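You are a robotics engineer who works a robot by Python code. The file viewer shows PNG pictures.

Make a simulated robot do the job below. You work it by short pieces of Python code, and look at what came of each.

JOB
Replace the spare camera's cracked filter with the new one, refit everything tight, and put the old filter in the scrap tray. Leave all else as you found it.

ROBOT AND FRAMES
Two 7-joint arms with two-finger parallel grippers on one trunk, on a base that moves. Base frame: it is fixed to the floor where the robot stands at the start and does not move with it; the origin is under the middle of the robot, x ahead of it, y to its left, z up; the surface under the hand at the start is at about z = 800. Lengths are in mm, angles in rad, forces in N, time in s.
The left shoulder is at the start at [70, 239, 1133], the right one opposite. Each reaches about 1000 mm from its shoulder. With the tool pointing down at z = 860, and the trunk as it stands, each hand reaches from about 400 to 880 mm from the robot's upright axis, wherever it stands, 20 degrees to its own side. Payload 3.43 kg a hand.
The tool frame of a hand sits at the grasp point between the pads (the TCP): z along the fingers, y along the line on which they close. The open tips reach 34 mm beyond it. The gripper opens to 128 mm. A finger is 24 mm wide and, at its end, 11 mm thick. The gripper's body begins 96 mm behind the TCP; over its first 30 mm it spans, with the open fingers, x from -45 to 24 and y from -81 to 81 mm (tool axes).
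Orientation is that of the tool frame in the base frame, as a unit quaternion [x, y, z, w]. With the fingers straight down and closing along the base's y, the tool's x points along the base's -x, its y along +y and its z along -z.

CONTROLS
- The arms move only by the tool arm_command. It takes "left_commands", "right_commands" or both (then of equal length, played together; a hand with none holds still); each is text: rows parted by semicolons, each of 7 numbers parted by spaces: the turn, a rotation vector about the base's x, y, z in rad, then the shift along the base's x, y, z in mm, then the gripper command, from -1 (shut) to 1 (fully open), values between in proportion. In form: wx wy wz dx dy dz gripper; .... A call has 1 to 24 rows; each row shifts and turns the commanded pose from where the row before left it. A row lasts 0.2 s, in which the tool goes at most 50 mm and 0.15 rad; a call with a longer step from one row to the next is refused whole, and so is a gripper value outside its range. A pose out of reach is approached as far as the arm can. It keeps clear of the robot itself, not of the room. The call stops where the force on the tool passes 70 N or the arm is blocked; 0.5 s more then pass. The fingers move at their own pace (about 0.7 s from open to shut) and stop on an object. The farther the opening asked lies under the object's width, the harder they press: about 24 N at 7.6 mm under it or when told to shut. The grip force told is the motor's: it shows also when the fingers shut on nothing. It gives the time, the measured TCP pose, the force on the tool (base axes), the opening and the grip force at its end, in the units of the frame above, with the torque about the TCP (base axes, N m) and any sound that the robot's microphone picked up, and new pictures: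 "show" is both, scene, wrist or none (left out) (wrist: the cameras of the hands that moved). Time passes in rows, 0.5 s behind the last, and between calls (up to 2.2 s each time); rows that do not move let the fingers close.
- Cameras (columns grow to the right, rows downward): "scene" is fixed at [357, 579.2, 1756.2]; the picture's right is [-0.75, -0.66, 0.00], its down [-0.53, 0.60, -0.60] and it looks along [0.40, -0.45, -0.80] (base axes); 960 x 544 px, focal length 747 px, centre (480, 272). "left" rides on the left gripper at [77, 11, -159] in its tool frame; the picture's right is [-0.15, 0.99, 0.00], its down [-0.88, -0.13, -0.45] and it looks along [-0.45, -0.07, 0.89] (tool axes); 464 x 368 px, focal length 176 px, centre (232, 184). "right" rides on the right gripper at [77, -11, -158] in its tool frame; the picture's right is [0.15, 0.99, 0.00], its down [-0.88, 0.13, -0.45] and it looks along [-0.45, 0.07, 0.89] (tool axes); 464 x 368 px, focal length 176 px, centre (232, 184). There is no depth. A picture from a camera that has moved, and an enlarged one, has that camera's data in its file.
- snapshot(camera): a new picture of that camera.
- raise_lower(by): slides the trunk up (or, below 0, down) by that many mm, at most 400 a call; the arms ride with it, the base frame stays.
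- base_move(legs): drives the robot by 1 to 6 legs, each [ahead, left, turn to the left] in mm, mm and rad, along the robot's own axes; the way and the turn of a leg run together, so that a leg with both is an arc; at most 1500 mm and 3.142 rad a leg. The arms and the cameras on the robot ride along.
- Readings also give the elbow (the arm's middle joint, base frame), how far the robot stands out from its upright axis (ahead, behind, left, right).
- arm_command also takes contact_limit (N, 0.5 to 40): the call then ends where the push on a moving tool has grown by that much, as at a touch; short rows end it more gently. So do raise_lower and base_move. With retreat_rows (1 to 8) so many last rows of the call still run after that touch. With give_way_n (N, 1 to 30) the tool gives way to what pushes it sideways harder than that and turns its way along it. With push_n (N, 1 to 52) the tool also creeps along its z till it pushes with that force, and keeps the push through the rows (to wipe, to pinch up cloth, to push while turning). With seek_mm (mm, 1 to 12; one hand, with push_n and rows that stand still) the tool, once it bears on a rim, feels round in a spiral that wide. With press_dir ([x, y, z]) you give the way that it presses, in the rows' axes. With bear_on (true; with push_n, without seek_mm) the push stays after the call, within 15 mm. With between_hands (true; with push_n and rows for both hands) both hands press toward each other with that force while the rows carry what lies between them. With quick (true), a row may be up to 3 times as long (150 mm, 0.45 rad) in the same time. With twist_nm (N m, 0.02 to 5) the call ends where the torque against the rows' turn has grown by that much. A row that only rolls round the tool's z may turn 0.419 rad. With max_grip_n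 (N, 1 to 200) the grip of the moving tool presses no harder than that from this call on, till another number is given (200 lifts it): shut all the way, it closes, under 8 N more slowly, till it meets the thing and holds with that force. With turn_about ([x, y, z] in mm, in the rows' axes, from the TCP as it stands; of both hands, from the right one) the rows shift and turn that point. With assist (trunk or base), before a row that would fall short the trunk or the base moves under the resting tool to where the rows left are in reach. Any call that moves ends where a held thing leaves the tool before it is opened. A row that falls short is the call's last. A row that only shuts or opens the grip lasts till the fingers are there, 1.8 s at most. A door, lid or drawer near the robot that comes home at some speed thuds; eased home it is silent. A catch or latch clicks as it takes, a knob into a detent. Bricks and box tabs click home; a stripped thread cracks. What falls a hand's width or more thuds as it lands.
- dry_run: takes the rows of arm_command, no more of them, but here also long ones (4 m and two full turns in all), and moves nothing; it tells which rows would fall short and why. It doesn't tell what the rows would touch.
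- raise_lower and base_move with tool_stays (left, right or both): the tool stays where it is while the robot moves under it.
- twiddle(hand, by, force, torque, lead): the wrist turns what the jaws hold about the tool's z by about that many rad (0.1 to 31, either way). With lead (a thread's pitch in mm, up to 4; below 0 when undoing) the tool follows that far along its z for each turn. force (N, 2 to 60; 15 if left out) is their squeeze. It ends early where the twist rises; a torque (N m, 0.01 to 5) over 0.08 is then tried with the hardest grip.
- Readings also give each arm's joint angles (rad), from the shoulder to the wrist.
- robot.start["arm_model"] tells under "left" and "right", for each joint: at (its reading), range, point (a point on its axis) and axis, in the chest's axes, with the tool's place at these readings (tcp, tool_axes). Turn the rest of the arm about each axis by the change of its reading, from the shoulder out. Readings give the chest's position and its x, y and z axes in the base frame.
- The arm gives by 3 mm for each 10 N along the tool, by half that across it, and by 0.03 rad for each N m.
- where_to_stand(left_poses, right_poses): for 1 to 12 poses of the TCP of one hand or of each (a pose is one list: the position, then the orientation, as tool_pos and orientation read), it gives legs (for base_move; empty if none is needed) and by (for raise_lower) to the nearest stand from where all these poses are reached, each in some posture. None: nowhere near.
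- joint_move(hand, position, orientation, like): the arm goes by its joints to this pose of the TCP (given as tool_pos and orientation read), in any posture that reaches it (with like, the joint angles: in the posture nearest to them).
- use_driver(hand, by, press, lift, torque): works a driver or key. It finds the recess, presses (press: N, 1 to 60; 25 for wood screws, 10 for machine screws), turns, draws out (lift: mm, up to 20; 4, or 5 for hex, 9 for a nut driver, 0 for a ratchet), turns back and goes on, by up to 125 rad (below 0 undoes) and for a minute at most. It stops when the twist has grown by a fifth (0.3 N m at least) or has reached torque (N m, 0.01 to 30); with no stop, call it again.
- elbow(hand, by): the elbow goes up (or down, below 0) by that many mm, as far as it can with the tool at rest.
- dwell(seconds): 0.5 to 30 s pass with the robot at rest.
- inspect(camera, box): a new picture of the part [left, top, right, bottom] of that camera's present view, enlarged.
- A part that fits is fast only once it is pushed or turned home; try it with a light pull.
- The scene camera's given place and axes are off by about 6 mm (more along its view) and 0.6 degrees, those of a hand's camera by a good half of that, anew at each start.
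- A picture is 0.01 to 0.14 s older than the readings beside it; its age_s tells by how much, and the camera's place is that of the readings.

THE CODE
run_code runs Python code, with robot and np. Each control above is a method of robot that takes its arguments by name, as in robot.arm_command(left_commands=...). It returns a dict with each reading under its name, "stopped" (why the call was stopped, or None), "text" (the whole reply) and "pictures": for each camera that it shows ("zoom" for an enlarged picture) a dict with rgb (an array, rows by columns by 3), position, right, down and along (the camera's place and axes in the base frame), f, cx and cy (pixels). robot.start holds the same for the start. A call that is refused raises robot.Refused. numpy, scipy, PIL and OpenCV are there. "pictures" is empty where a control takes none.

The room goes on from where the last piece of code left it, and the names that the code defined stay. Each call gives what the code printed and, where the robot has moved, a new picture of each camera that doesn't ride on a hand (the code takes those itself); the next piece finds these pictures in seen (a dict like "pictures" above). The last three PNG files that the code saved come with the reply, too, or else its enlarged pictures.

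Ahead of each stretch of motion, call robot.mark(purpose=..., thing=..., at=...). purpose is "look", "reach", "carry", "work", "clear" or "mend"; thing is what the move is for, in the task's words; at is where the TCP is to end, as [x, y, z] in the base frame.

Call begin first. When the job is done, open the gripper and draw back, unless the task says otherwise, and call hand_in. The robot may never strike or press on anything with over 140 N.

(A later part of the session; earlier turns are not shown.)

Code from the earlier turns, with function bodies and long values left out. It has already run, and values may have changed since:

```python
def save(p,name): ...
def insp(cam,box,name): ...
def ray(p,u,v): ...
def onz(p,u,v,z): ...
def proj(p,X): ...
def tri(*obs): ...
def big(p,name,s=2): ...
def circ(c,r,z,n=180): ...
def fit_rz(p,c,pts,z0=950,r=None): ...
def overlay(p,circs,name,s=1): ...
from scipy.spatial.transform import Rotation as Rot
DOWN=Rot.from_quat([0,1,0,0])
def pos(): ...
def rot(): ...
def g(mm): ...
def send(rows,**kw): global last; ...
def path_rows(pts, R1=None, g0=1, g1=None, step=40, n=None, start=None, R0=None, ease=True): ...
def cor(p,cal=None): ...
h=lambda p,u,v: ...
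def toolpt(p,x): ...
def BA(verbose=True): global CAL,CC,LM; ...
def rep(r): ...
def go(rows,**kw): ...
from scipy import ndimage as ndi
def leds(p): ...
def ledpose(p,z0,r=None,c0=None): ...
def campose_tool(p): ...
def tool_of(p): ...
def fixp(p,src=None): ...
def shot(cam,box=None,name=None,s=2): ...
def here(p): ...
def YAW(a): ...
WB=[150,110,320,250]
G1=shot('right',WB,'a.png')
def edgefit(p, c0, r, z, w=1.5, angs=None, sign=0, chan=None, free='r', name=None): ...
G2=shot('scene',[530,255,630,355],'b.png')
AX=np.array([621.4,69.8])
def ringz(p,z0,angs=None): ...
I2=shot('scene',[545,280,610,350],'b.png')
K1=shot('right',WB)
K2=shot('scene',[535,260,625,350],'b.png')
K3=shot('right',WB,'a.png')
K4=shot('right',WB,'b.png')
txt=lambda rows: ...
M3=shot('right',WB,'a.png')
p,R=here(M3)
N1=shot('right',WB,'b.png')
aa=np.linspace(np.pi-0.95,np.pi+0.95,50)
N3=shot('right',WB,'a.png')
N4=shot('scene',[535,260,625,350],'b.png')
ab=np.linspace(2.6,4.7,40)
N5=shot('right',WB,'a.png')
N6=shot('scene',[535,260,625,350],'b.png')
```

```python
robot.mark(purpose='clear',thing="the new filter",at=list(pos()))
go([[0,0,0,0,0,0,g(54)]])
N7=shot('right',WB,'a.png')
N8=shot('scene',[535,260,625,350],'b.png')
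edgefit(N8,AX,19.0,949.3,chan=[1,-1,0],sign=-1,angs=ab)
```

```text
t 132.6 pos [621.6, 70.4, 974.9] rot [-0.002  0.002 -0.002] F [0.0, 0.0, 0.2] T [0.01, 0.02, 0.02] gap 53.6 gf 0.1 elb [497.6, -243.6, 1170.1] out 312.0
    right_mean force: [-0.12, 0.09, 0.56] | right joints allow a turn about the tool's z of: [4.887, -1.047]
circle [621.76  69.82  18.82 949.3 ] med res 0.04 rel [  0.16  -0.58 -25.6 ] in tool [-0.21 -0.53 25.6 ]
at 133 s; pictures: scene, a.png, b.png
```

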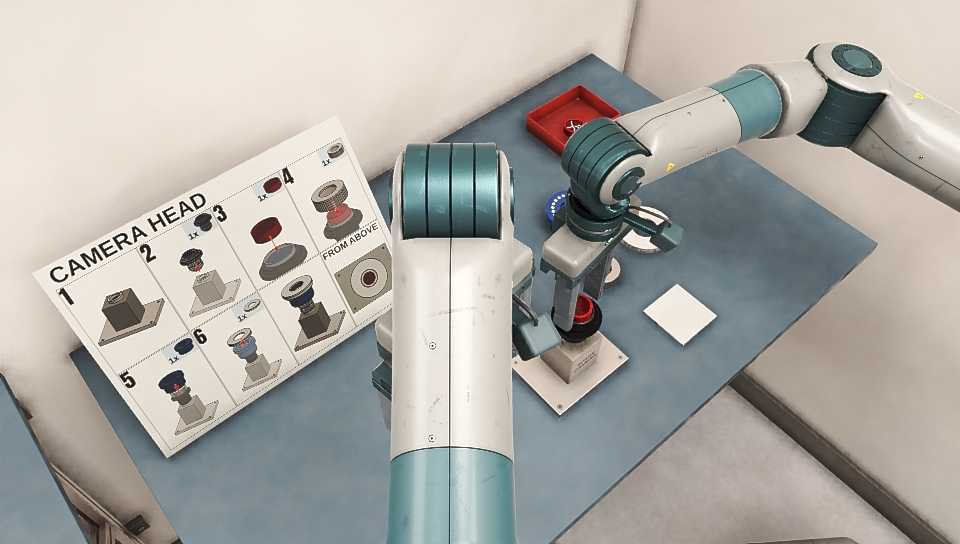

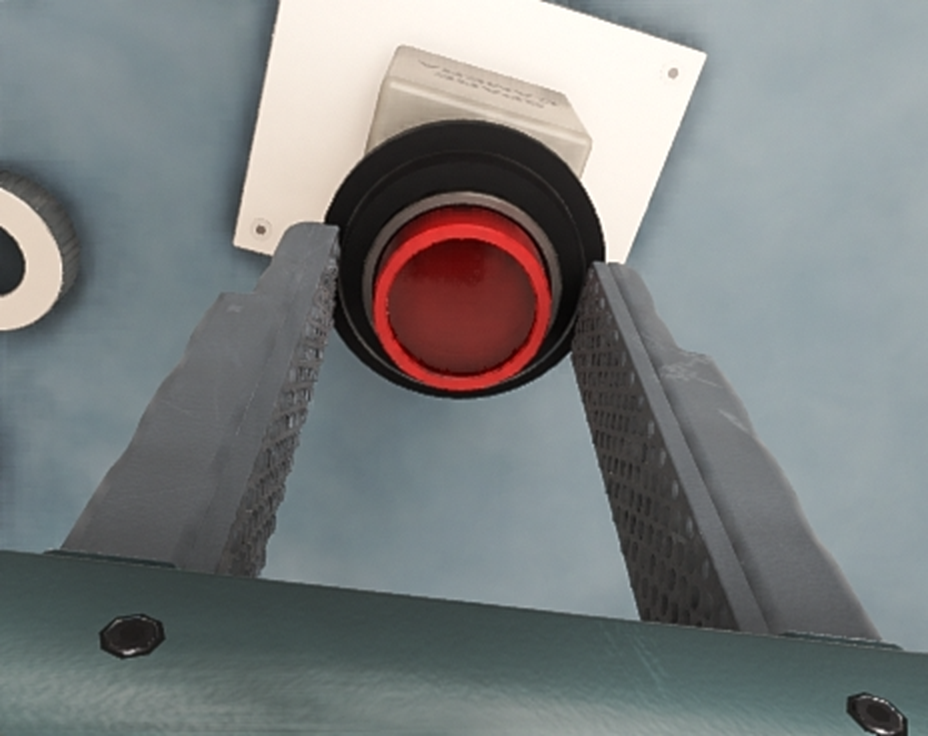

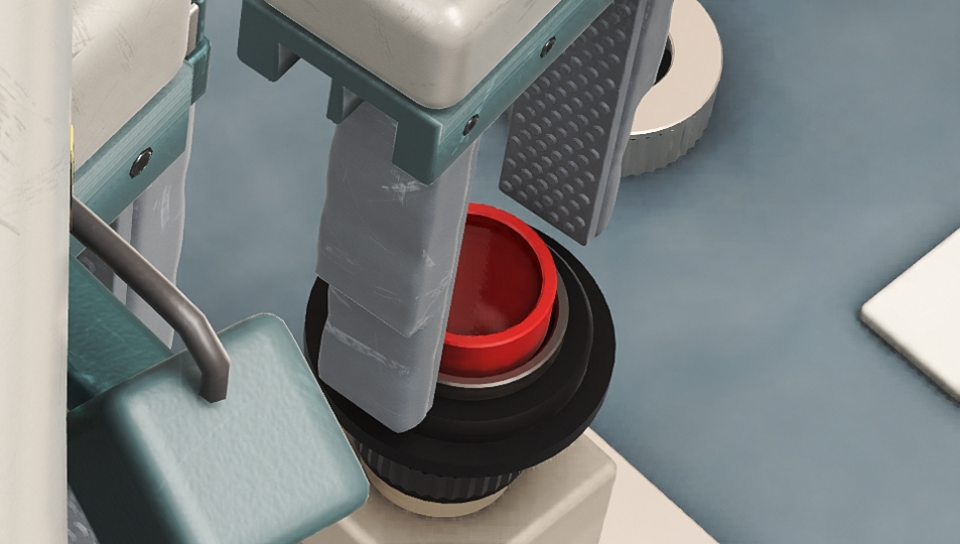

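```python
p,R=here(N7)
SR=np.array([680.5,-94.7])
robot.mark(purpose='reach',thing="the knurled ring",at=[*SR,838])
go(path_rows([[p[0],p[1],1022],[660,-50,1015],[*SR,920],[*SR,840]],DOWN,g0=g(54),g1=g(74),step=40,start=p,R0=R))
O1=shot('right',WB); x=edgefit(O1,SR,27.93,816.5,sign=-1,free='z',w=2.5,name='a.png'); print(O1['tcp'])
O2=shot('scene',[545,280,610,350],'b.png')
O3=shot('left',[95,140,155,190],'c.png')
for P in (I2,O2): edgefit(P,AX,19,949.3,chan=[1,-1,0],sign=-1)
```

```text
t 135.5 pos [681.0, -94.2, 838.9] rot [ 0.004 -0.002  0.006] F [0.6, -0.8, -0.6] T [0.0, -0.03, -0.03] gap 73.8 gf 0.0 elb [481.2, -368.3, 1089.1] out 442.0
    right joints allow a turn about the tool's z of: [5.236, -0.873]
circle [680.27 -93.53  27.93 816.33] med res 0.09 rel [ -1.37   0.99 -24.03] in tool [ 1.37  0.9  24.03]
[681.643 -94.522 840.351]
circle [621.32  69.94  19.1  949.3 ] med res 0.02 rel [-59.08 163.24 113.3 ] in tool [  58.3   164.71 -111.57]
circle [622.03  69.99  19.12 949.3 ] med res 0.04 rel [-58.97 164.19 110.4 ] in tool [  57.76  164.98 -109.86]
at 135 s; pictures: scene, a.png, b.png, c.png
```

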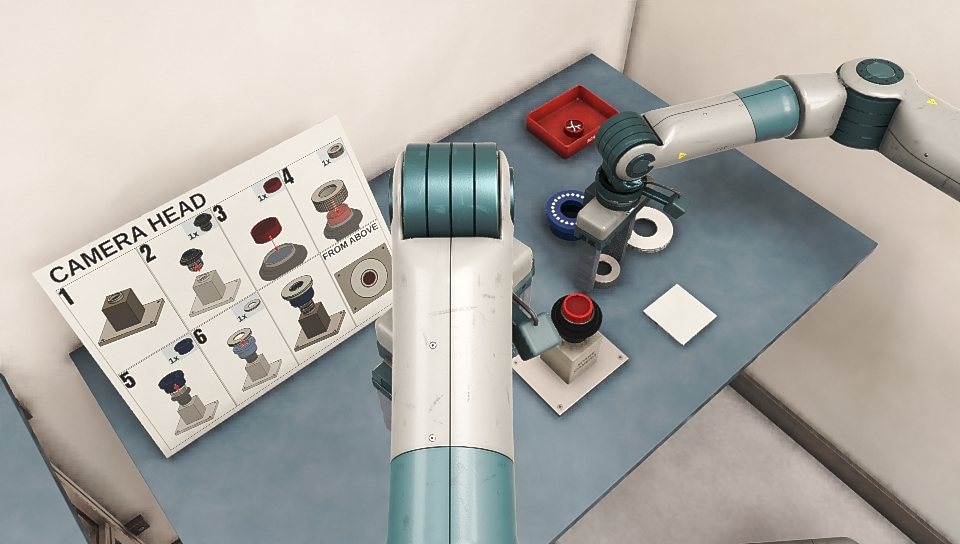

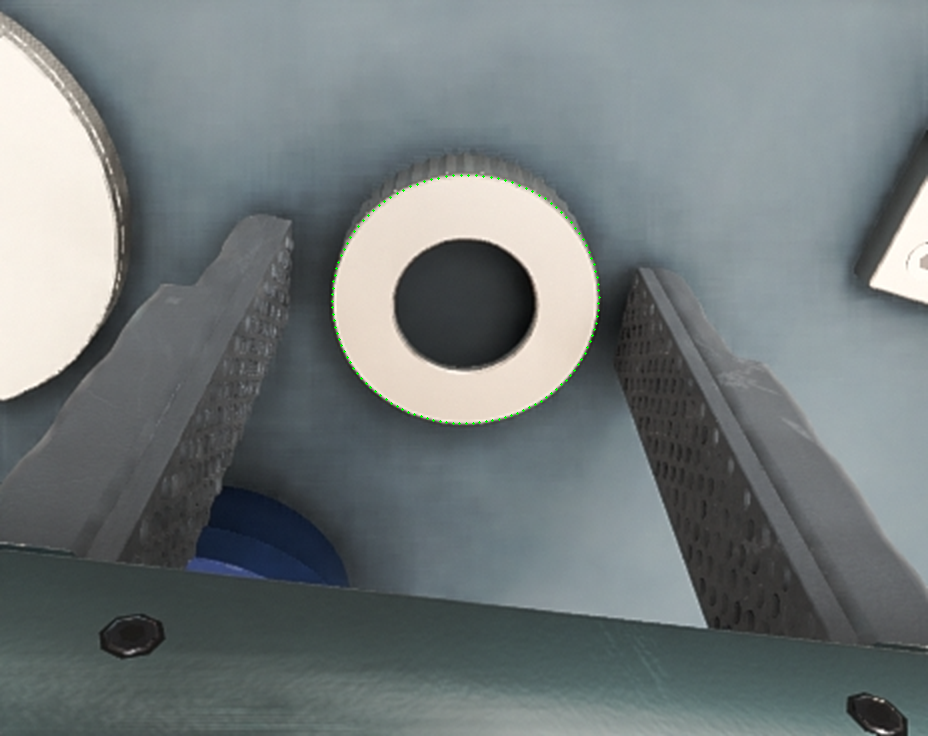

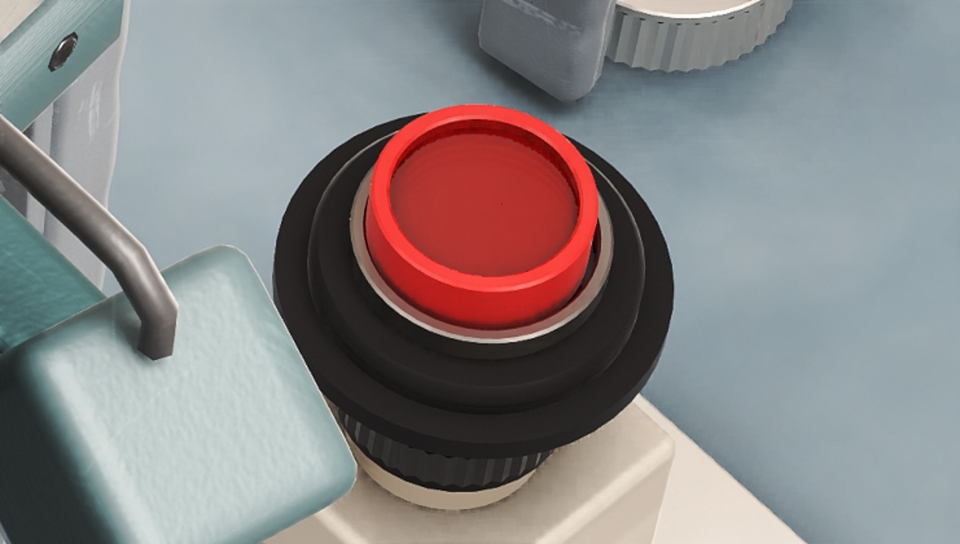

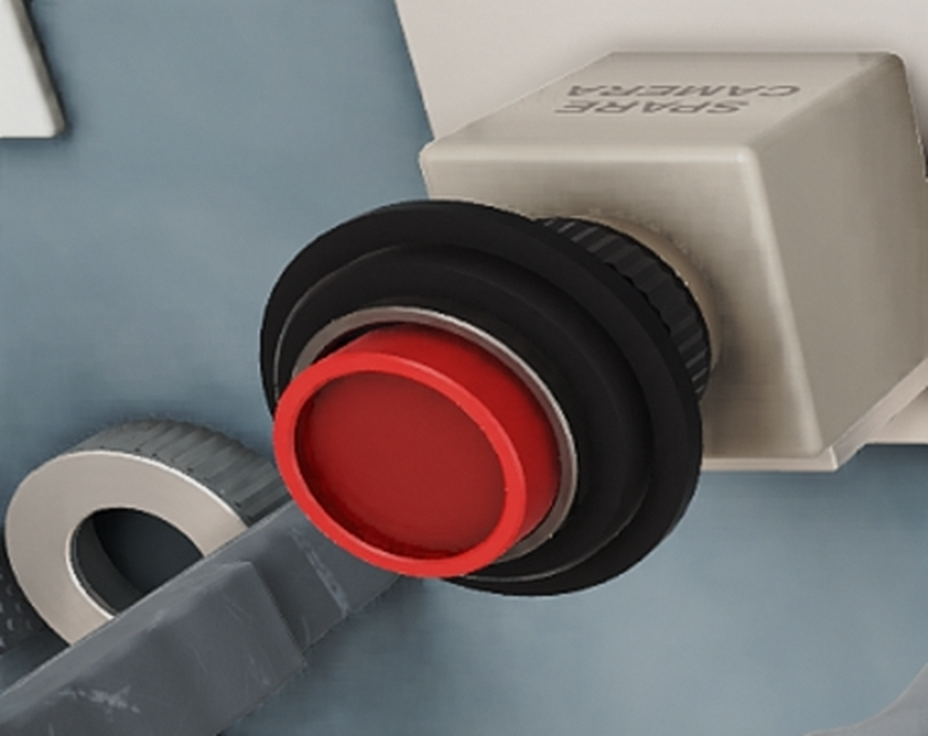

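```python
robot.mark(purpose='reach',thing="the knurled ring",at=[*SR,836.5])
go([[-0.003,0.001,0,-1.3,0.9,-3.5,g(68)],[0,0,0,0,0,0,g(68)],[0,0,0,0,0,0,-1],[0,0,0,0,0,0,-1]],max_grip_n=200)
O4=shot('right',WB); x=edgefit(O4,SR,27.93,816.5,sign=-1,free='z',w=2.5); p,R=here(O4); rel=np.r_[x[:2],x[3]]-O4['tcp']
T=np.r_[AX-rel[:2],970.5-rel[2]]; print(T)
robot.mark(purpose='carry',thing="the knurled ring, onto the lens",at=[T[0],T[1],955.5-rel[2]])
go(path_rows([[p[0],p[1],930],[660,-50,1028],[T[0],T[1],1030],T],None,g0=-1,step=38,start=p,R0=R))
O5=shot('right',WB,'a.png'); print(O5['tcp'])
edgefit(O5,AX,27.93,970.5,sign=-1,free='z',w=2.5)
edgefit(O5,AX,34.3,916.5,sign=1,free='z',angs=aa,w=2.5)
edgefit(O5,AX,34.3,916.5,sign=1,free='r',angs=aa,w=2.5)
O6=shot('scene',[535,260,625,350],'b.png')
```

```text
t 136.6 pos [679.3, -93.7, 837.0] rot [0.    0.    0.006] F [-0.4, -0.6, 0.8] T [0.06, 0.03, 0.03] gap 54.9 gf 23.9 elb [478.8, -369.5, 1085.0] out 441.0
    right_mean force: [-0.3, -0.13, 0.31] | right joints allow a turn about the tool's z of: [5.236, -0.873]
circle [681.47 -94.96  27.93 816.07] med res 0.11 rel [  0.03  -0.01 -20.73] in tool [-0.04 -0.07 20.73]
[621.366  69.813 991.233]
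t 139.6 pos [620.7, 71.4, 991.5] rot [0.    0.    0.006] F [-0.1, 0.7, 0.4] T [-0.03, 0.0, 0.01] gap 54.9 gf 23.9 elb [497.7, -244.2, 1175.4] out 312.0
    right joints allow a turn about the tool's z of: [4.887, -1.047]
[620.564  70.712 990.487]
circle [620.57  70.68  27.93 969.75] med res 0.11 rel [  0.01  -0.03 -20.73] in tool [-0.03 -0.05 20.73]
circle [624.22  70.63  34.3  914.14] med res 0.06 rel [  3.66  -0.08 -76.35] in tool [-3.76 -0.17 76.34]
circle [623.44  70.5   33.95 916.5 ] med res 0.06 rel [  2.88  -0.21 -73.99] in tool [-2.97 -0.3  73.98]
at 140 s; pictures: scene, a.png, b.png
```

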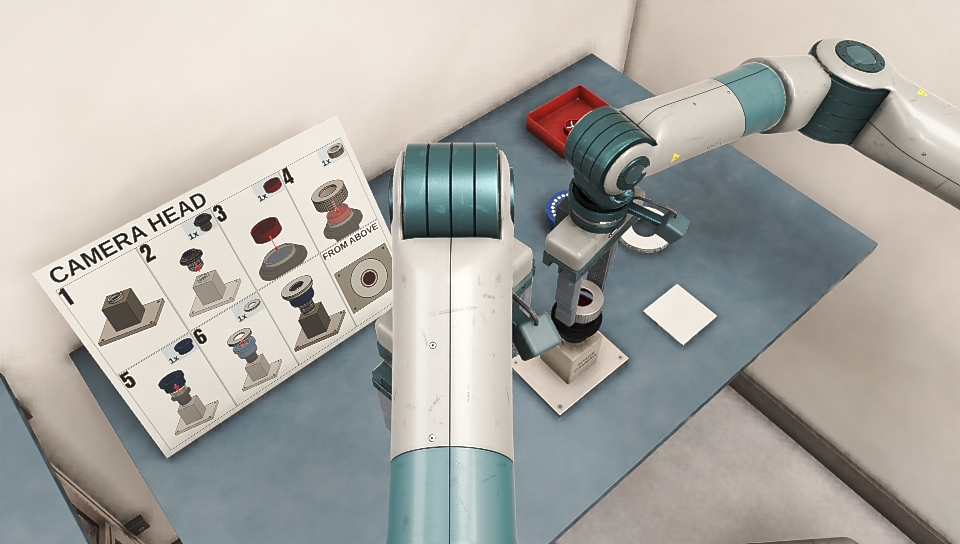

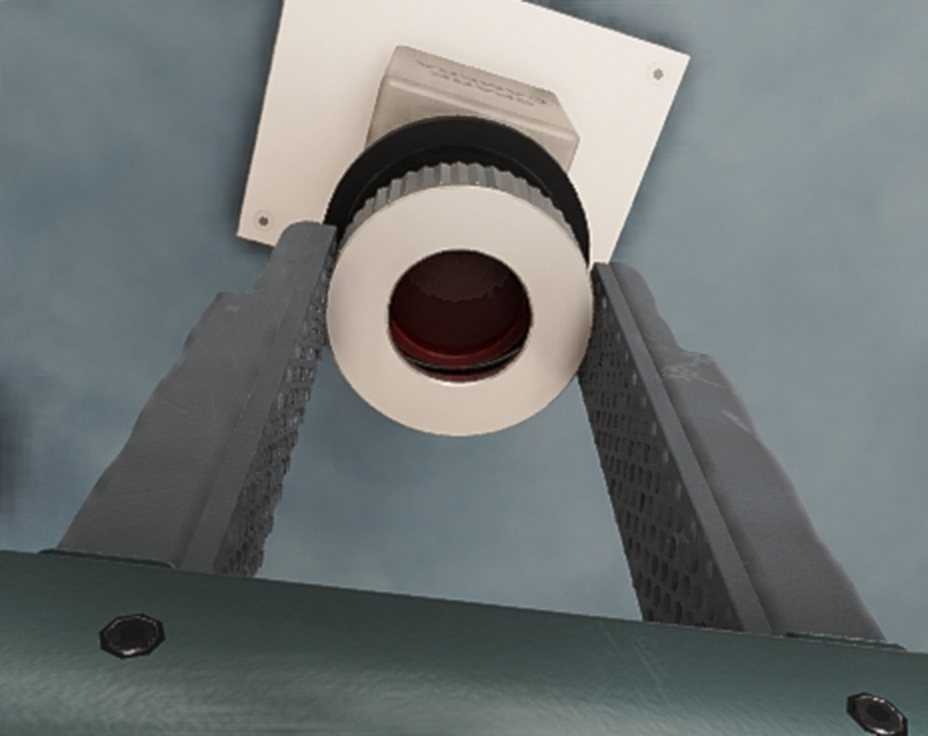

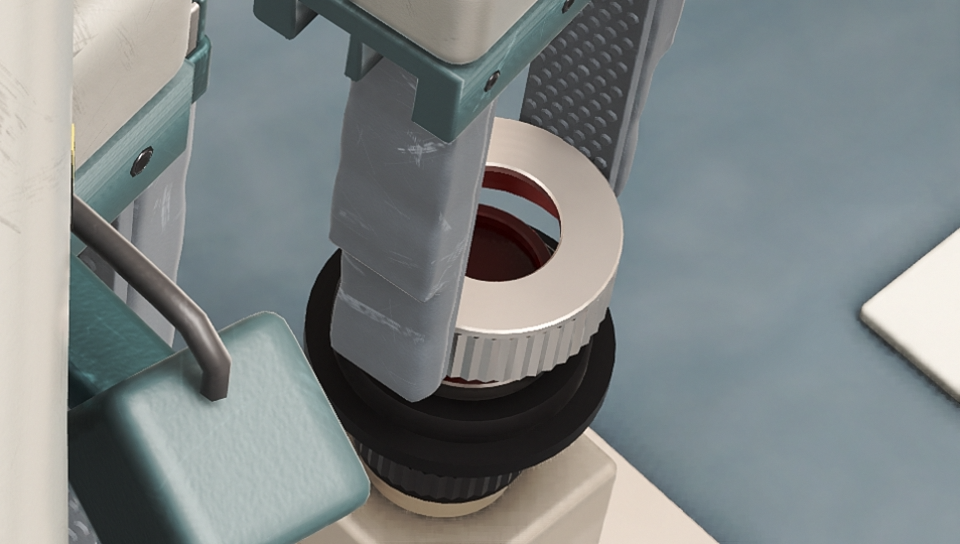

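```python
def flange(p,yaw=0,z=920.):
    # near arc of the lens flange at a fixed height; the nearest point gives x, the arc gives y
    x=edgefit(p,AX,33.6,z,sign=1,free='r',angs=aa+yaw,w=3)
    rel=Rot.from_rotvec([0,0,-yaw]).apply(np.r_[x[:2],z]-p['tcp']); print('   near point',round(rel[0]-x[2],2),'y',round(rel[1],2))
flange(G1,-1.2); flange(K3); flange(K1); flange(O5)
edgefit(O6,AX,28.05,970.3,sign=-1,angs=np.linspace(2.4,5.2,50),w=2.5)
edgefit(G2,AX,28.05,952.5,sign=-1,angs=np.linspace(2.4,5.2,50),w=2.5)
```

```text
circle [622.01  68.7   33.89 920.  ] med res 0.04 rel [  0.21  -0.22 -53.95] in tool [-0.09  0.09 53.95]
   near point -33.62 y 0.12
circle [623.87  70.04  33.76 920.  ] med res 0.06 rel [  0.24   0.56 -55.46] in tool [ 0.01  0.39 55.47]
   near point -33.52 y 0.56
circle [622.57  70.6   33.58 920.  ] med res 0.05 rel [  1.22   0.09 -56.2 ] in tool [-1.13  0.04 56.2 ]
   near point -32.36 y 0.09
circle [622.25  70.3   33.4  920.  ] med res 0.06 rel [  1.69  -0.41 -70.49] in tool [-1.78 -0.48 70.48]
   near point -31.71 y -0.41
circle [619.47  69.3   28.07 970.3 ] med res 0.04 rel [ -1.23  -2.1  -21.2 ] in tool [ 1.24 -2.09 21.2 ]
circle [621.69  70.11  28.24 952.5 ] med res 0.06 rel [  0.49   0.21 -21.8 ] in tool [ 0.08  0.54 21.8 ]
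at 140 s; pictures: none, as the robot has not moved
```

```python
send([[0,0,0,1.7,-0.4,-1.5,-1],[0,0,0,0,0,-1.5,-1]]+[[0,0,0,0,0,-2,-1]]*4+[[0,0,0,0,0,-1,-1]]*8,contact_limit=4)
O7=shot('right',WB,'a.png'); print(O7['tcp'])
edgefit(O7,AX,27.93,955.5,sign=-1,free='z',w=2.5); flange(O7)
O8=shot('scene',[535,260,625,350],'b.png')
ac=np.linspace(2.4,5.2,50); ringz(O8,955.5,ac)
```

```text
t 142.7 pos [622.2, 70.6, 975.7] rot [0.    0.    0.006] F [2.0, 1.6, -0.3] T [0.07, -0.02, -0.02] gap 54.9 gf 23.8 elb [496.9, -245.9, 1166.0] out 313.0
    right joints allow a turn about the tool's z of: [4.887, -1.047] | stopped in row 13 (right hand): the force on the tool changed by as much as was asked; the commanded pose now lies on the row's line, as far along as the tool got
[621.144  69.996 975.602]
circle [621.22  70.    27.93 954.76] med res 0.1 rel [  0.07   0.   -20.85] in tool [-0.05 -0.07 20.85]
circle [621.09  70.02  33.65 920.  ] med res 0.04 rel [ -0.05   0.02 -55.6 ] in tool [ 0.11 -0.17 55.6 ]
   near point -33.7 y 0.02
circle [621.27  69.83  28.01 955.5 ] med res 0.05 rel [ -0.93  -0.77 -20.2 ] in tool [ 0.93 -0.77 20.2 ]
  on axis [621.26  69.84 955.53]
at 143 s; pictures: scene, a.png, b.png
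```

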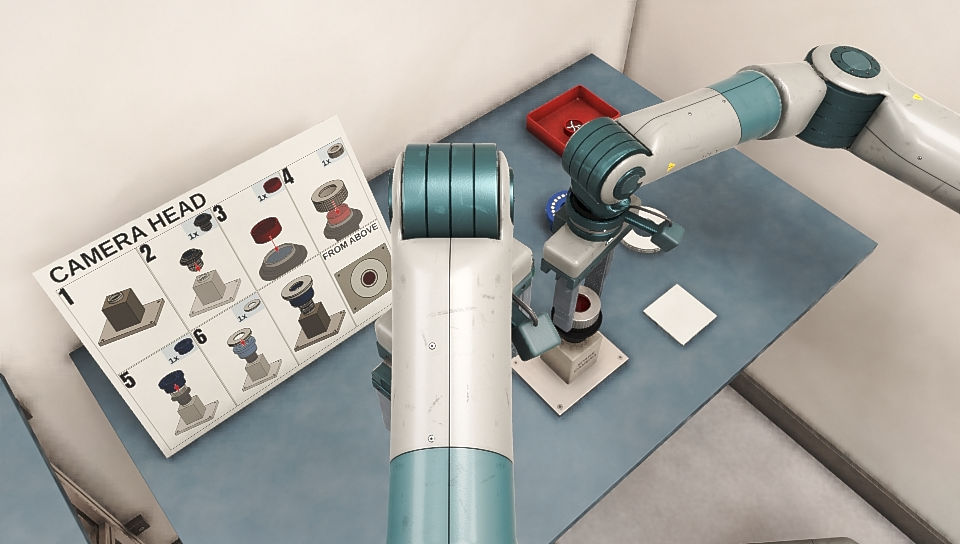

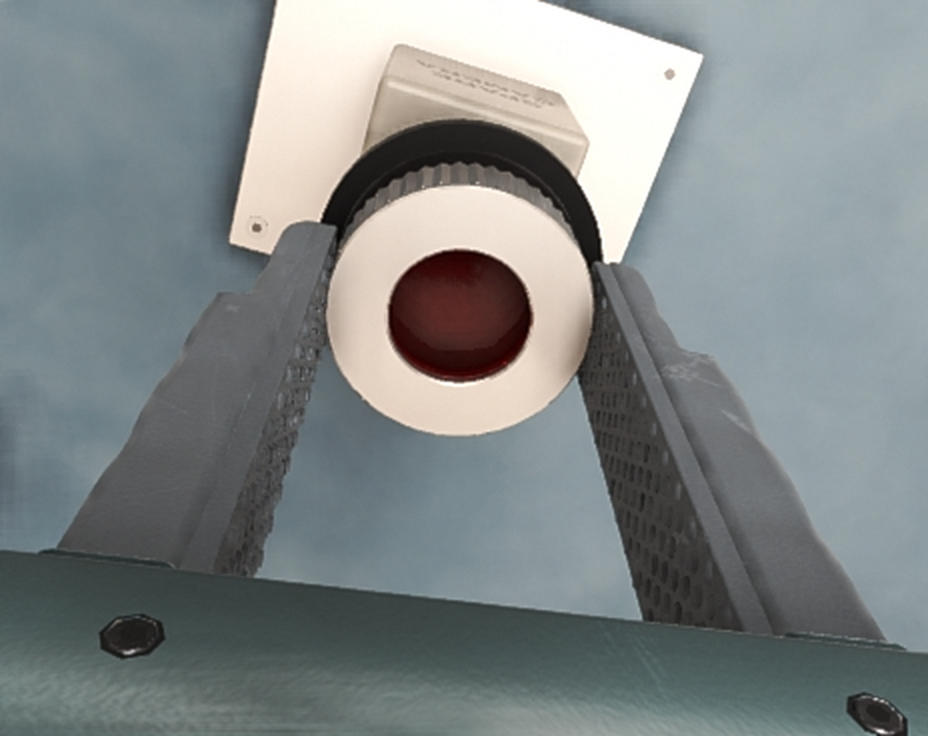

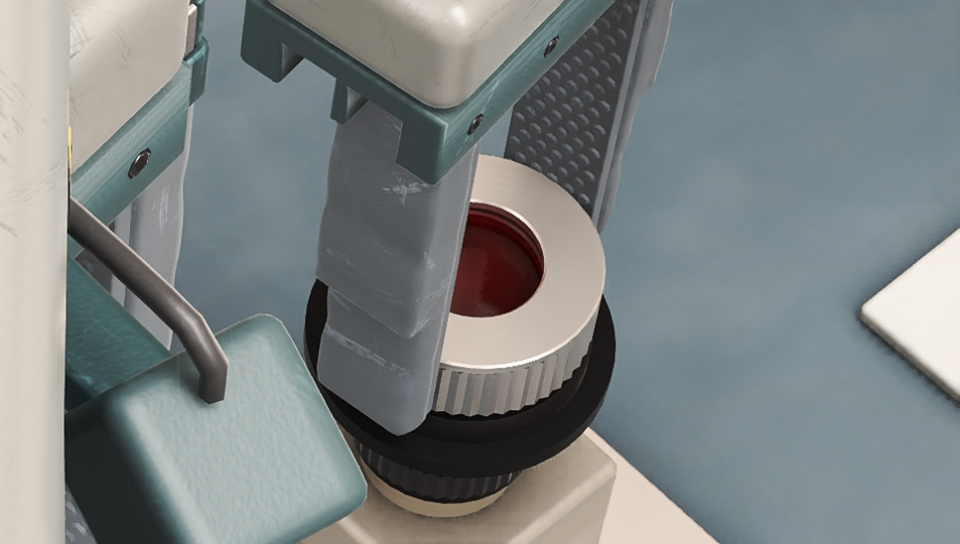

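```python
robot.mark(purpose='work',thing="the knurled ring: screw it tight",at=[*AX,973])
send([[0,0,0,0,0,0,-1]]+[[0,0,-0.15,0,0,0,-1]]*8,push_n=4,twist_nm=0.3)
Q1=shot('right',WB,'a.png')
Q2=shot('scene',[530,255,630,355],'b.png'); ringz(Q2,955.3,np.linspace(1.9,5.6,50))
```

```text
t 145.2 pos [621.9, 70.1, 975.5] rot [ 0.002  0.    -1.191] F [0.9, 0.2, 3.3] T [0.05, -0.02, 0.02] gap 54.9 gf 24.0 elb [497.6, -245.7, 1170.3] out 313.0
    right joints allow a turn about the tool's z of: [3.665, -2.269]
circle [621.5   69.97  28.09 955.3 ] med res 0.08 rel [ -0.4   -0.13 -20.2 ] in tool [ 0.01 -0.46 20.2 ]
  on axis [621.5   69.97 955.29]
at 145 s; pictures: scene, a.png, b.png
```

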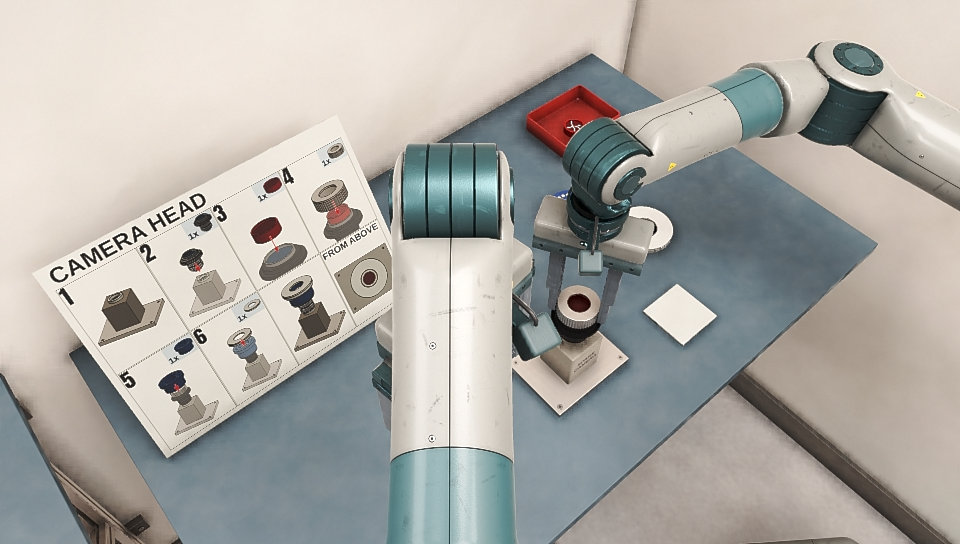

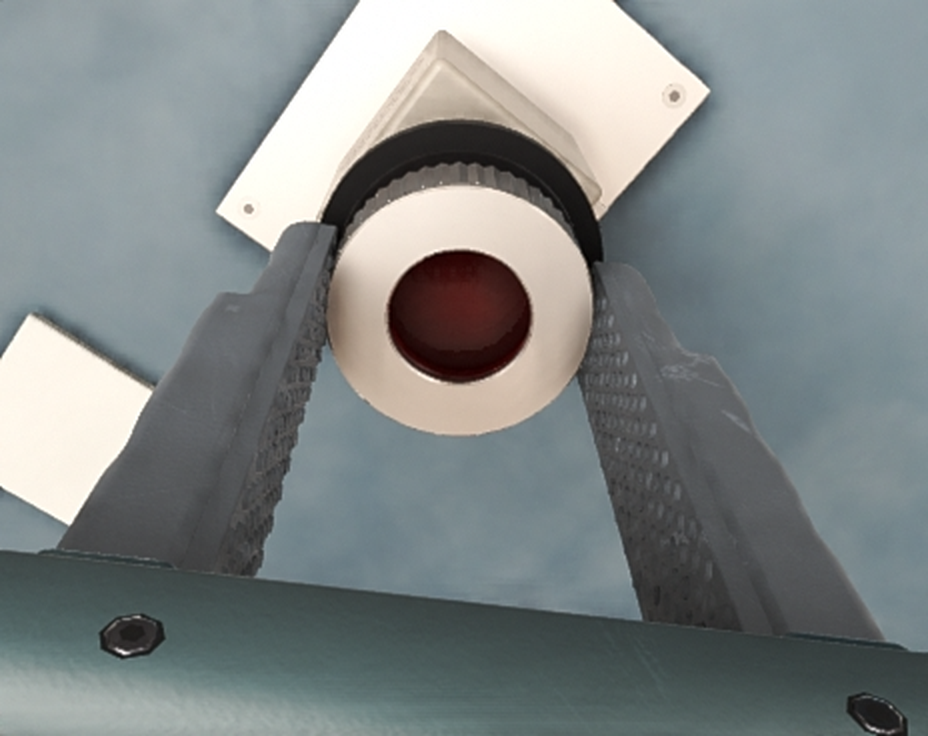

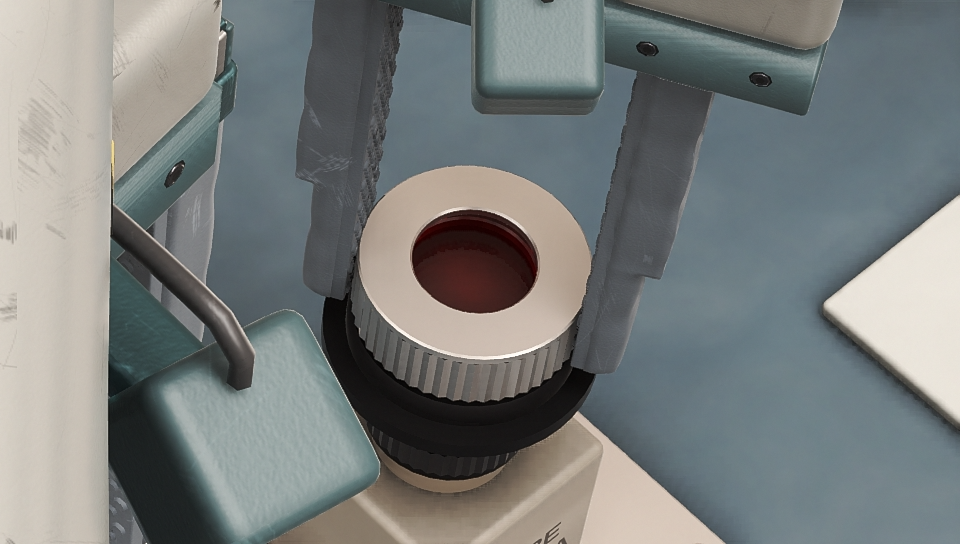

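```python
last=robot.twiddle(hand='right',by=15.3,force=15,lead=1.0); rep(last)
Q3=shot('right',WB,'a.png'); edgefit(Q3,AX,27.93,952.5,sign=-1,free='z',w=2.5); print(Q3['tcp'],(Rot.from_quat(Q3['q']).apply([0,0,1])))
Q4=shot('scene',[530,255,630,355],'b.png'); ringz(Q4,953,np.linspace(1.9,5.6,50))
```

```text
t 179.9 pos [622.2, 70.4, 973.3] rot [ 0.013 -0.008  2.357] F [0.1, -0.1, -0.2] T [-0.01, -0.03, 0.0] gap 70.0 gf 0.0 elb [496.6, -249.6, 1184.3] out 313.0
    right_mean force: [-1.31, -0.16, -0.33] | fingers rolled: 15.307 | strokes: 6
circle [621.44  71.11  27.93 952.79] med res 0.11 rel [ -1.26   0.01 -21.31] in tool [-0.61  0.94 21.32]
[622.697  71.091 974.101] [-0.008  0.011 -1.   ]
circle [621.4   69.98  28.07 953.  ] med res 0.08 rel [ -0.8   -0.42 -20.3 ] in tool [-0.04  0.9  20.3 ]
  on axis [621.42  69.93 952.91]
at 180 s; pictures: scene, a.png, b.png
```

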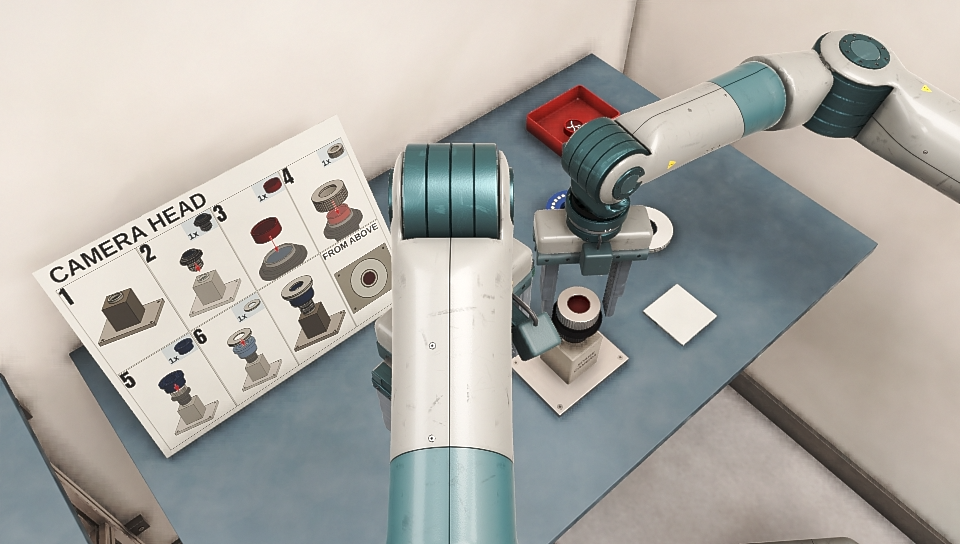

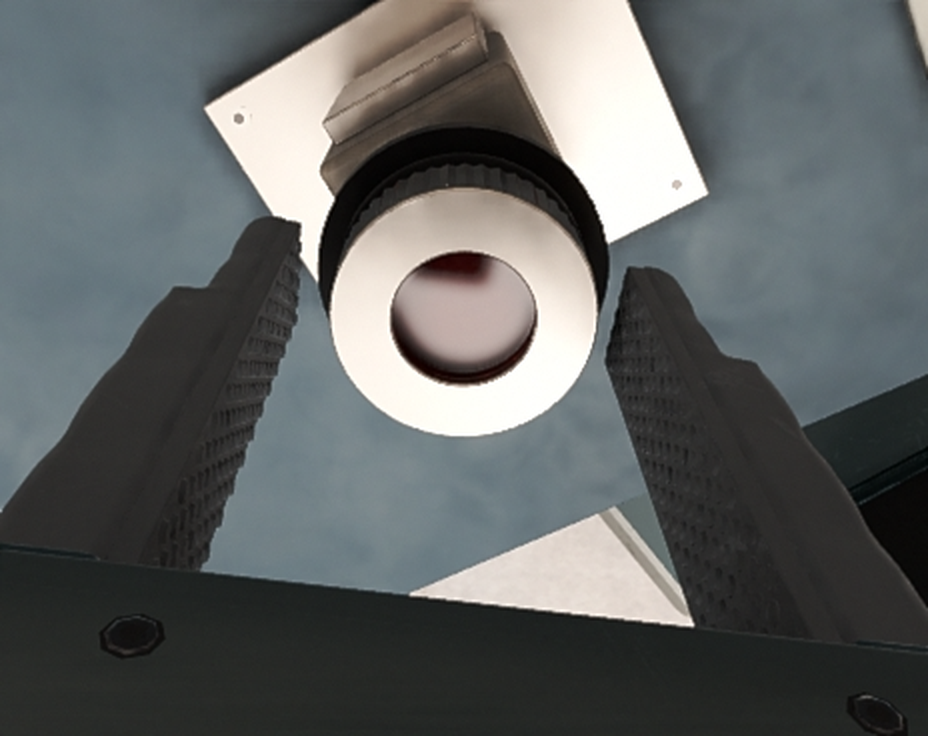

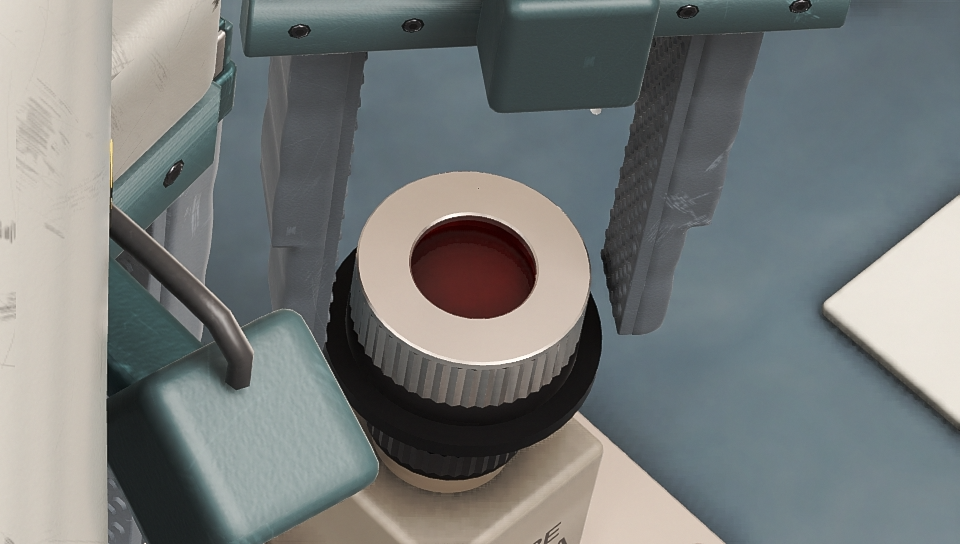

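```python
robot.mark(purpose='work',thing="the knurled ring: screw it tight",at=[*AX,973])
go([[0,0,a,0,0,0,g(70)] for a in [0.2]+[0.39]*8+[0.2]])
Q5=shot('right',WB,'a.png'); x=edgefit(Q5,AX,27.93,952.5,sign=-1,free='z',w=2.5); p,R=here(Q5); print(p,R.apply([0,0,1]))
```

```text
t 182.6 pos [621.9, 70.5, 973.2] rot [-0.008 -0.012 -0.403] F [-0.6, -0.4, 1.1] T [-0.03, 0.01, 0.02] gap 70.0 gf 0.0 elb [499.4, -244.5, 1168.9] out 311.0
    right joints allow a turn about the tool's z of: [4.363, -1.571]
circle [621.84  69.53  27.93 952.03] med res 0.11 rel [  0.13  -1.05 -20.83] in tool [-0.23 -0.78 20.84]
[621.772  70.548 972.974] [ 0.011 -0.011 -1.   ]
at 183 s; pictures: scene, a.png
```

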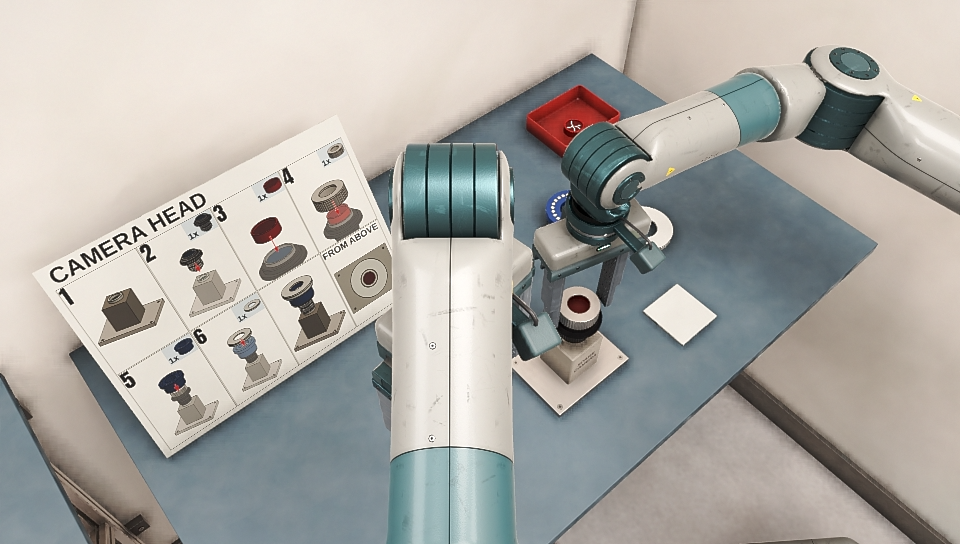

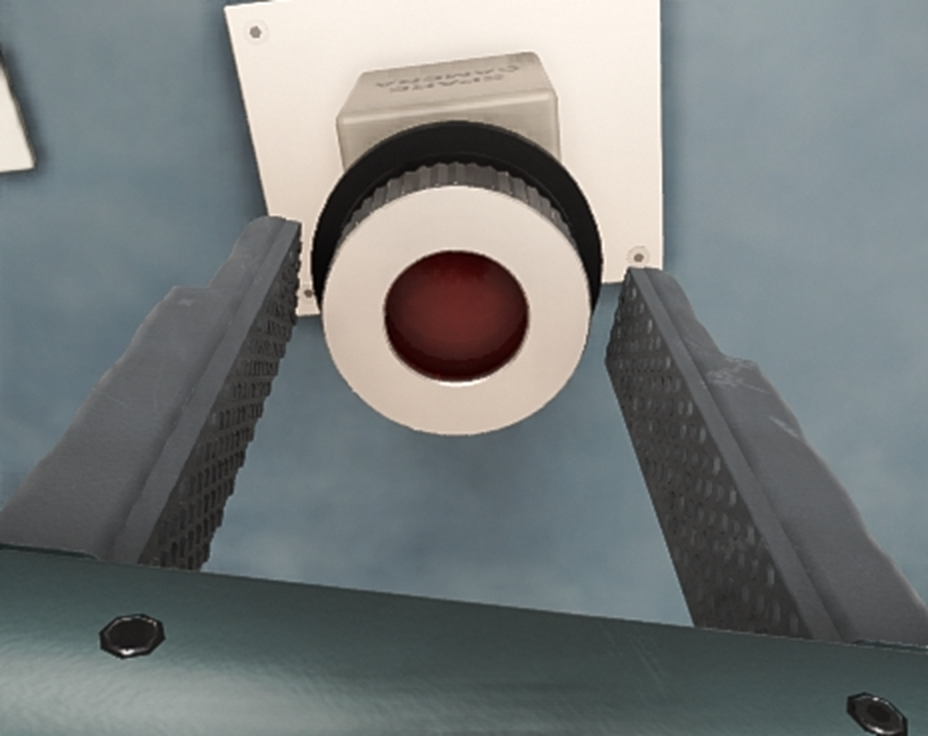

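```python
go([[0.011,0.011,0,0.1,-1.0,-0.3,g(66)],[0,0,0,0,0,0,-1],[0,0,0,0,0,0,-1]],max_grip_n=200)
send([[0,0,-a,0,0,-a/6.283,-1] for a in [0.15]*10+[0.1]*2+[0.07]*12],twist_nm=0.2)
Q6=shot('scene',[530,255,630,355],'b.png')
Q7=shot('right',WB,'a.png')
```

```text
t 183.4 pos [621.0, 71.7, 972.4] rot [-0.006  0.004 -0.403] F [-1.6, -1.4, -0.4] T [0.05, -0.04, -0.01] gap 54.8 gf 24.0 elb [497.2, -245.1, 1165.9] out 312.0
    right_mean force: [-1.62, -0.84, 0.0] | right joints allow a turn about the tool's z of: [4.363, -1.396]
t 189.5 pos [620.7, 71.4, 972.0] rot [-0.003  0.003 -2.769] F [-0.1, 2.1, 0.8] T [0.03, -0.05, -0.17] gap 54.8 gf 24.1 elb [496.8, -251.3, 1177.1] out 313.0
    right joints allow a turn about the tool's z of: [2.094, -3.84] | stopped in row 23 (right hand): the torque grew by the amount asked; the commanded pose is now the measured one
at 190 s; pictures: scene, b.png, a.png
```

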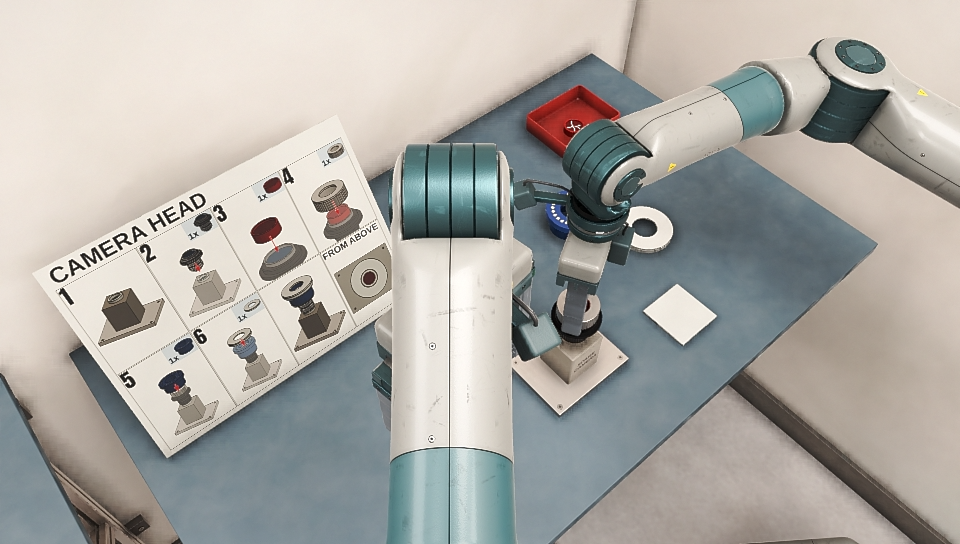

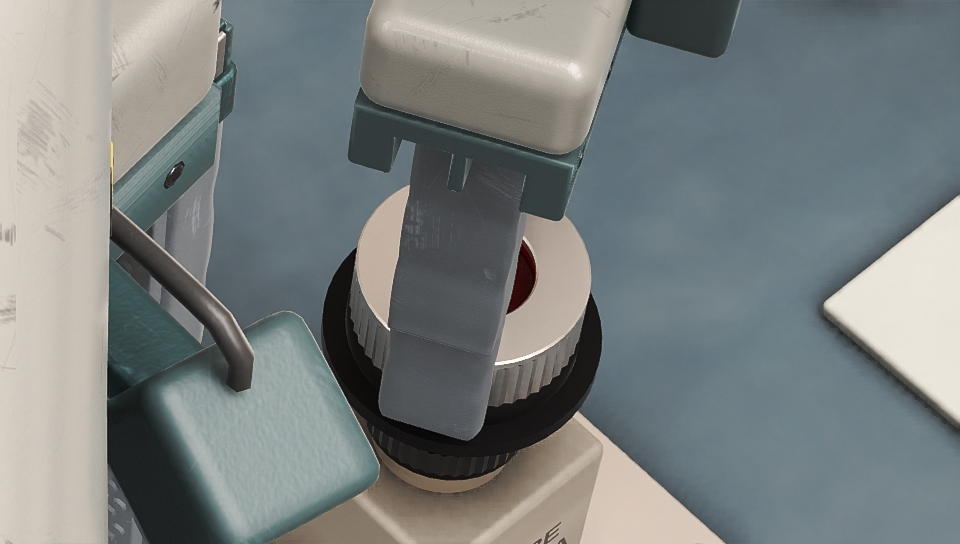

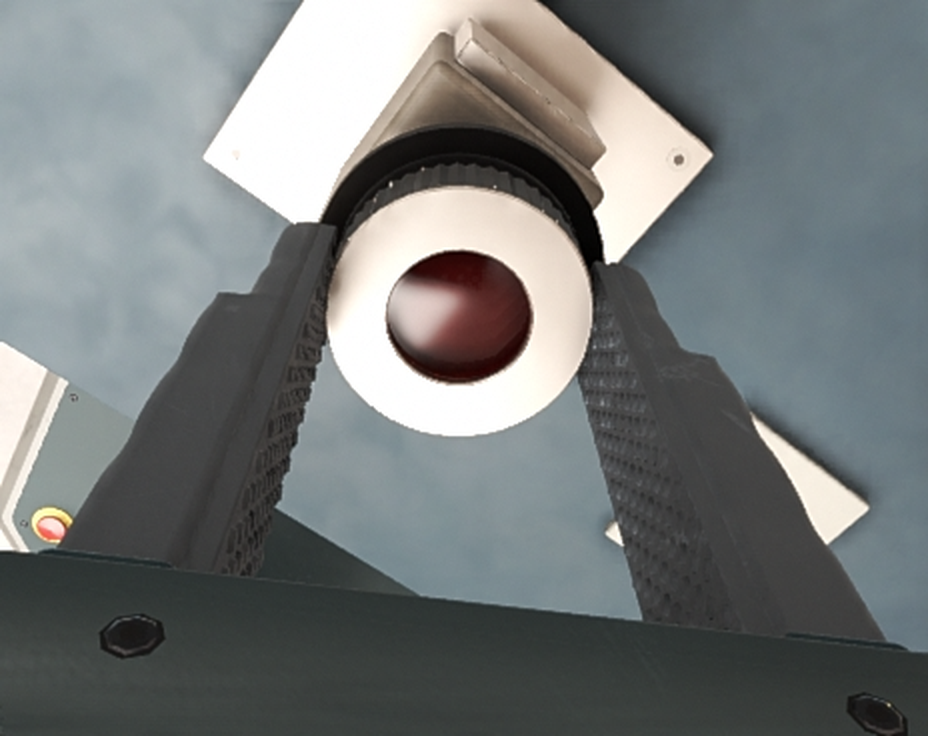

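```python
send([[0,0,-0.015,0,0,0,-1]]*4+[[0,0,0,0,0,0,-1]]*2,twist_nm=0.6)
Q8=shot('scene',[530,255,630,355],'b.png')
Q9=shot('right',WB,'a.png')
def knurl(p,z=944,a0=2.35,a1=3.1):
    a=np.linspace(a0,a1,300); c=cor(p); v=0
    for zz in (z-3,z,z+3):
        uv=proj(c,np.c_[621.37+28.2*np.cos(a),69.9+28.2*np.sin(a),np.full(300,zz)])
        v=v+ndi.map_coordinates(p['rgb'].astype(float).mean(2),[uv[:,1]-.5,uv[:,0]-.5],order=1)
    v=(v-ndi.gaussian_filter1d(v,30))*np.hanning(300)
    return a,v
a,v=knurl(G2,a0=1.3,a1=3.0); N=max(range(30,70),key=lambda n:abs((v*np.exp(1j*n*a)).sum())); print('teeth',N)
for n,P in dict(orig=G2,before=Q6,after=Q8).items():
    a,v=knurl(P); print(n,np.angle((v*np.exp(1j*N*a)).sum())/N)
```

```text
t 190.8 pos [620.5, 71.3, 972.0] rot [-0.003  0.009 -2.777] F [-1.3, 0.6, 0.3] T [0.0, 0.05, -0.08] gap 54.8 gf 23.7 elb [496.8, -251.3, 1177.1] out 313.0
    right joints allow a turn about the tool's z of: [2.094, -3.84] | stopped in row 5 (right hand): the torque grew by the amount asked; the commanded pose is now the measured one
teeth 52
orig -0.02234394489649721
before 0.056910984182573454
after 0.05601838241348416
at 191 s; pictures: scene, b.png, a.png
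```

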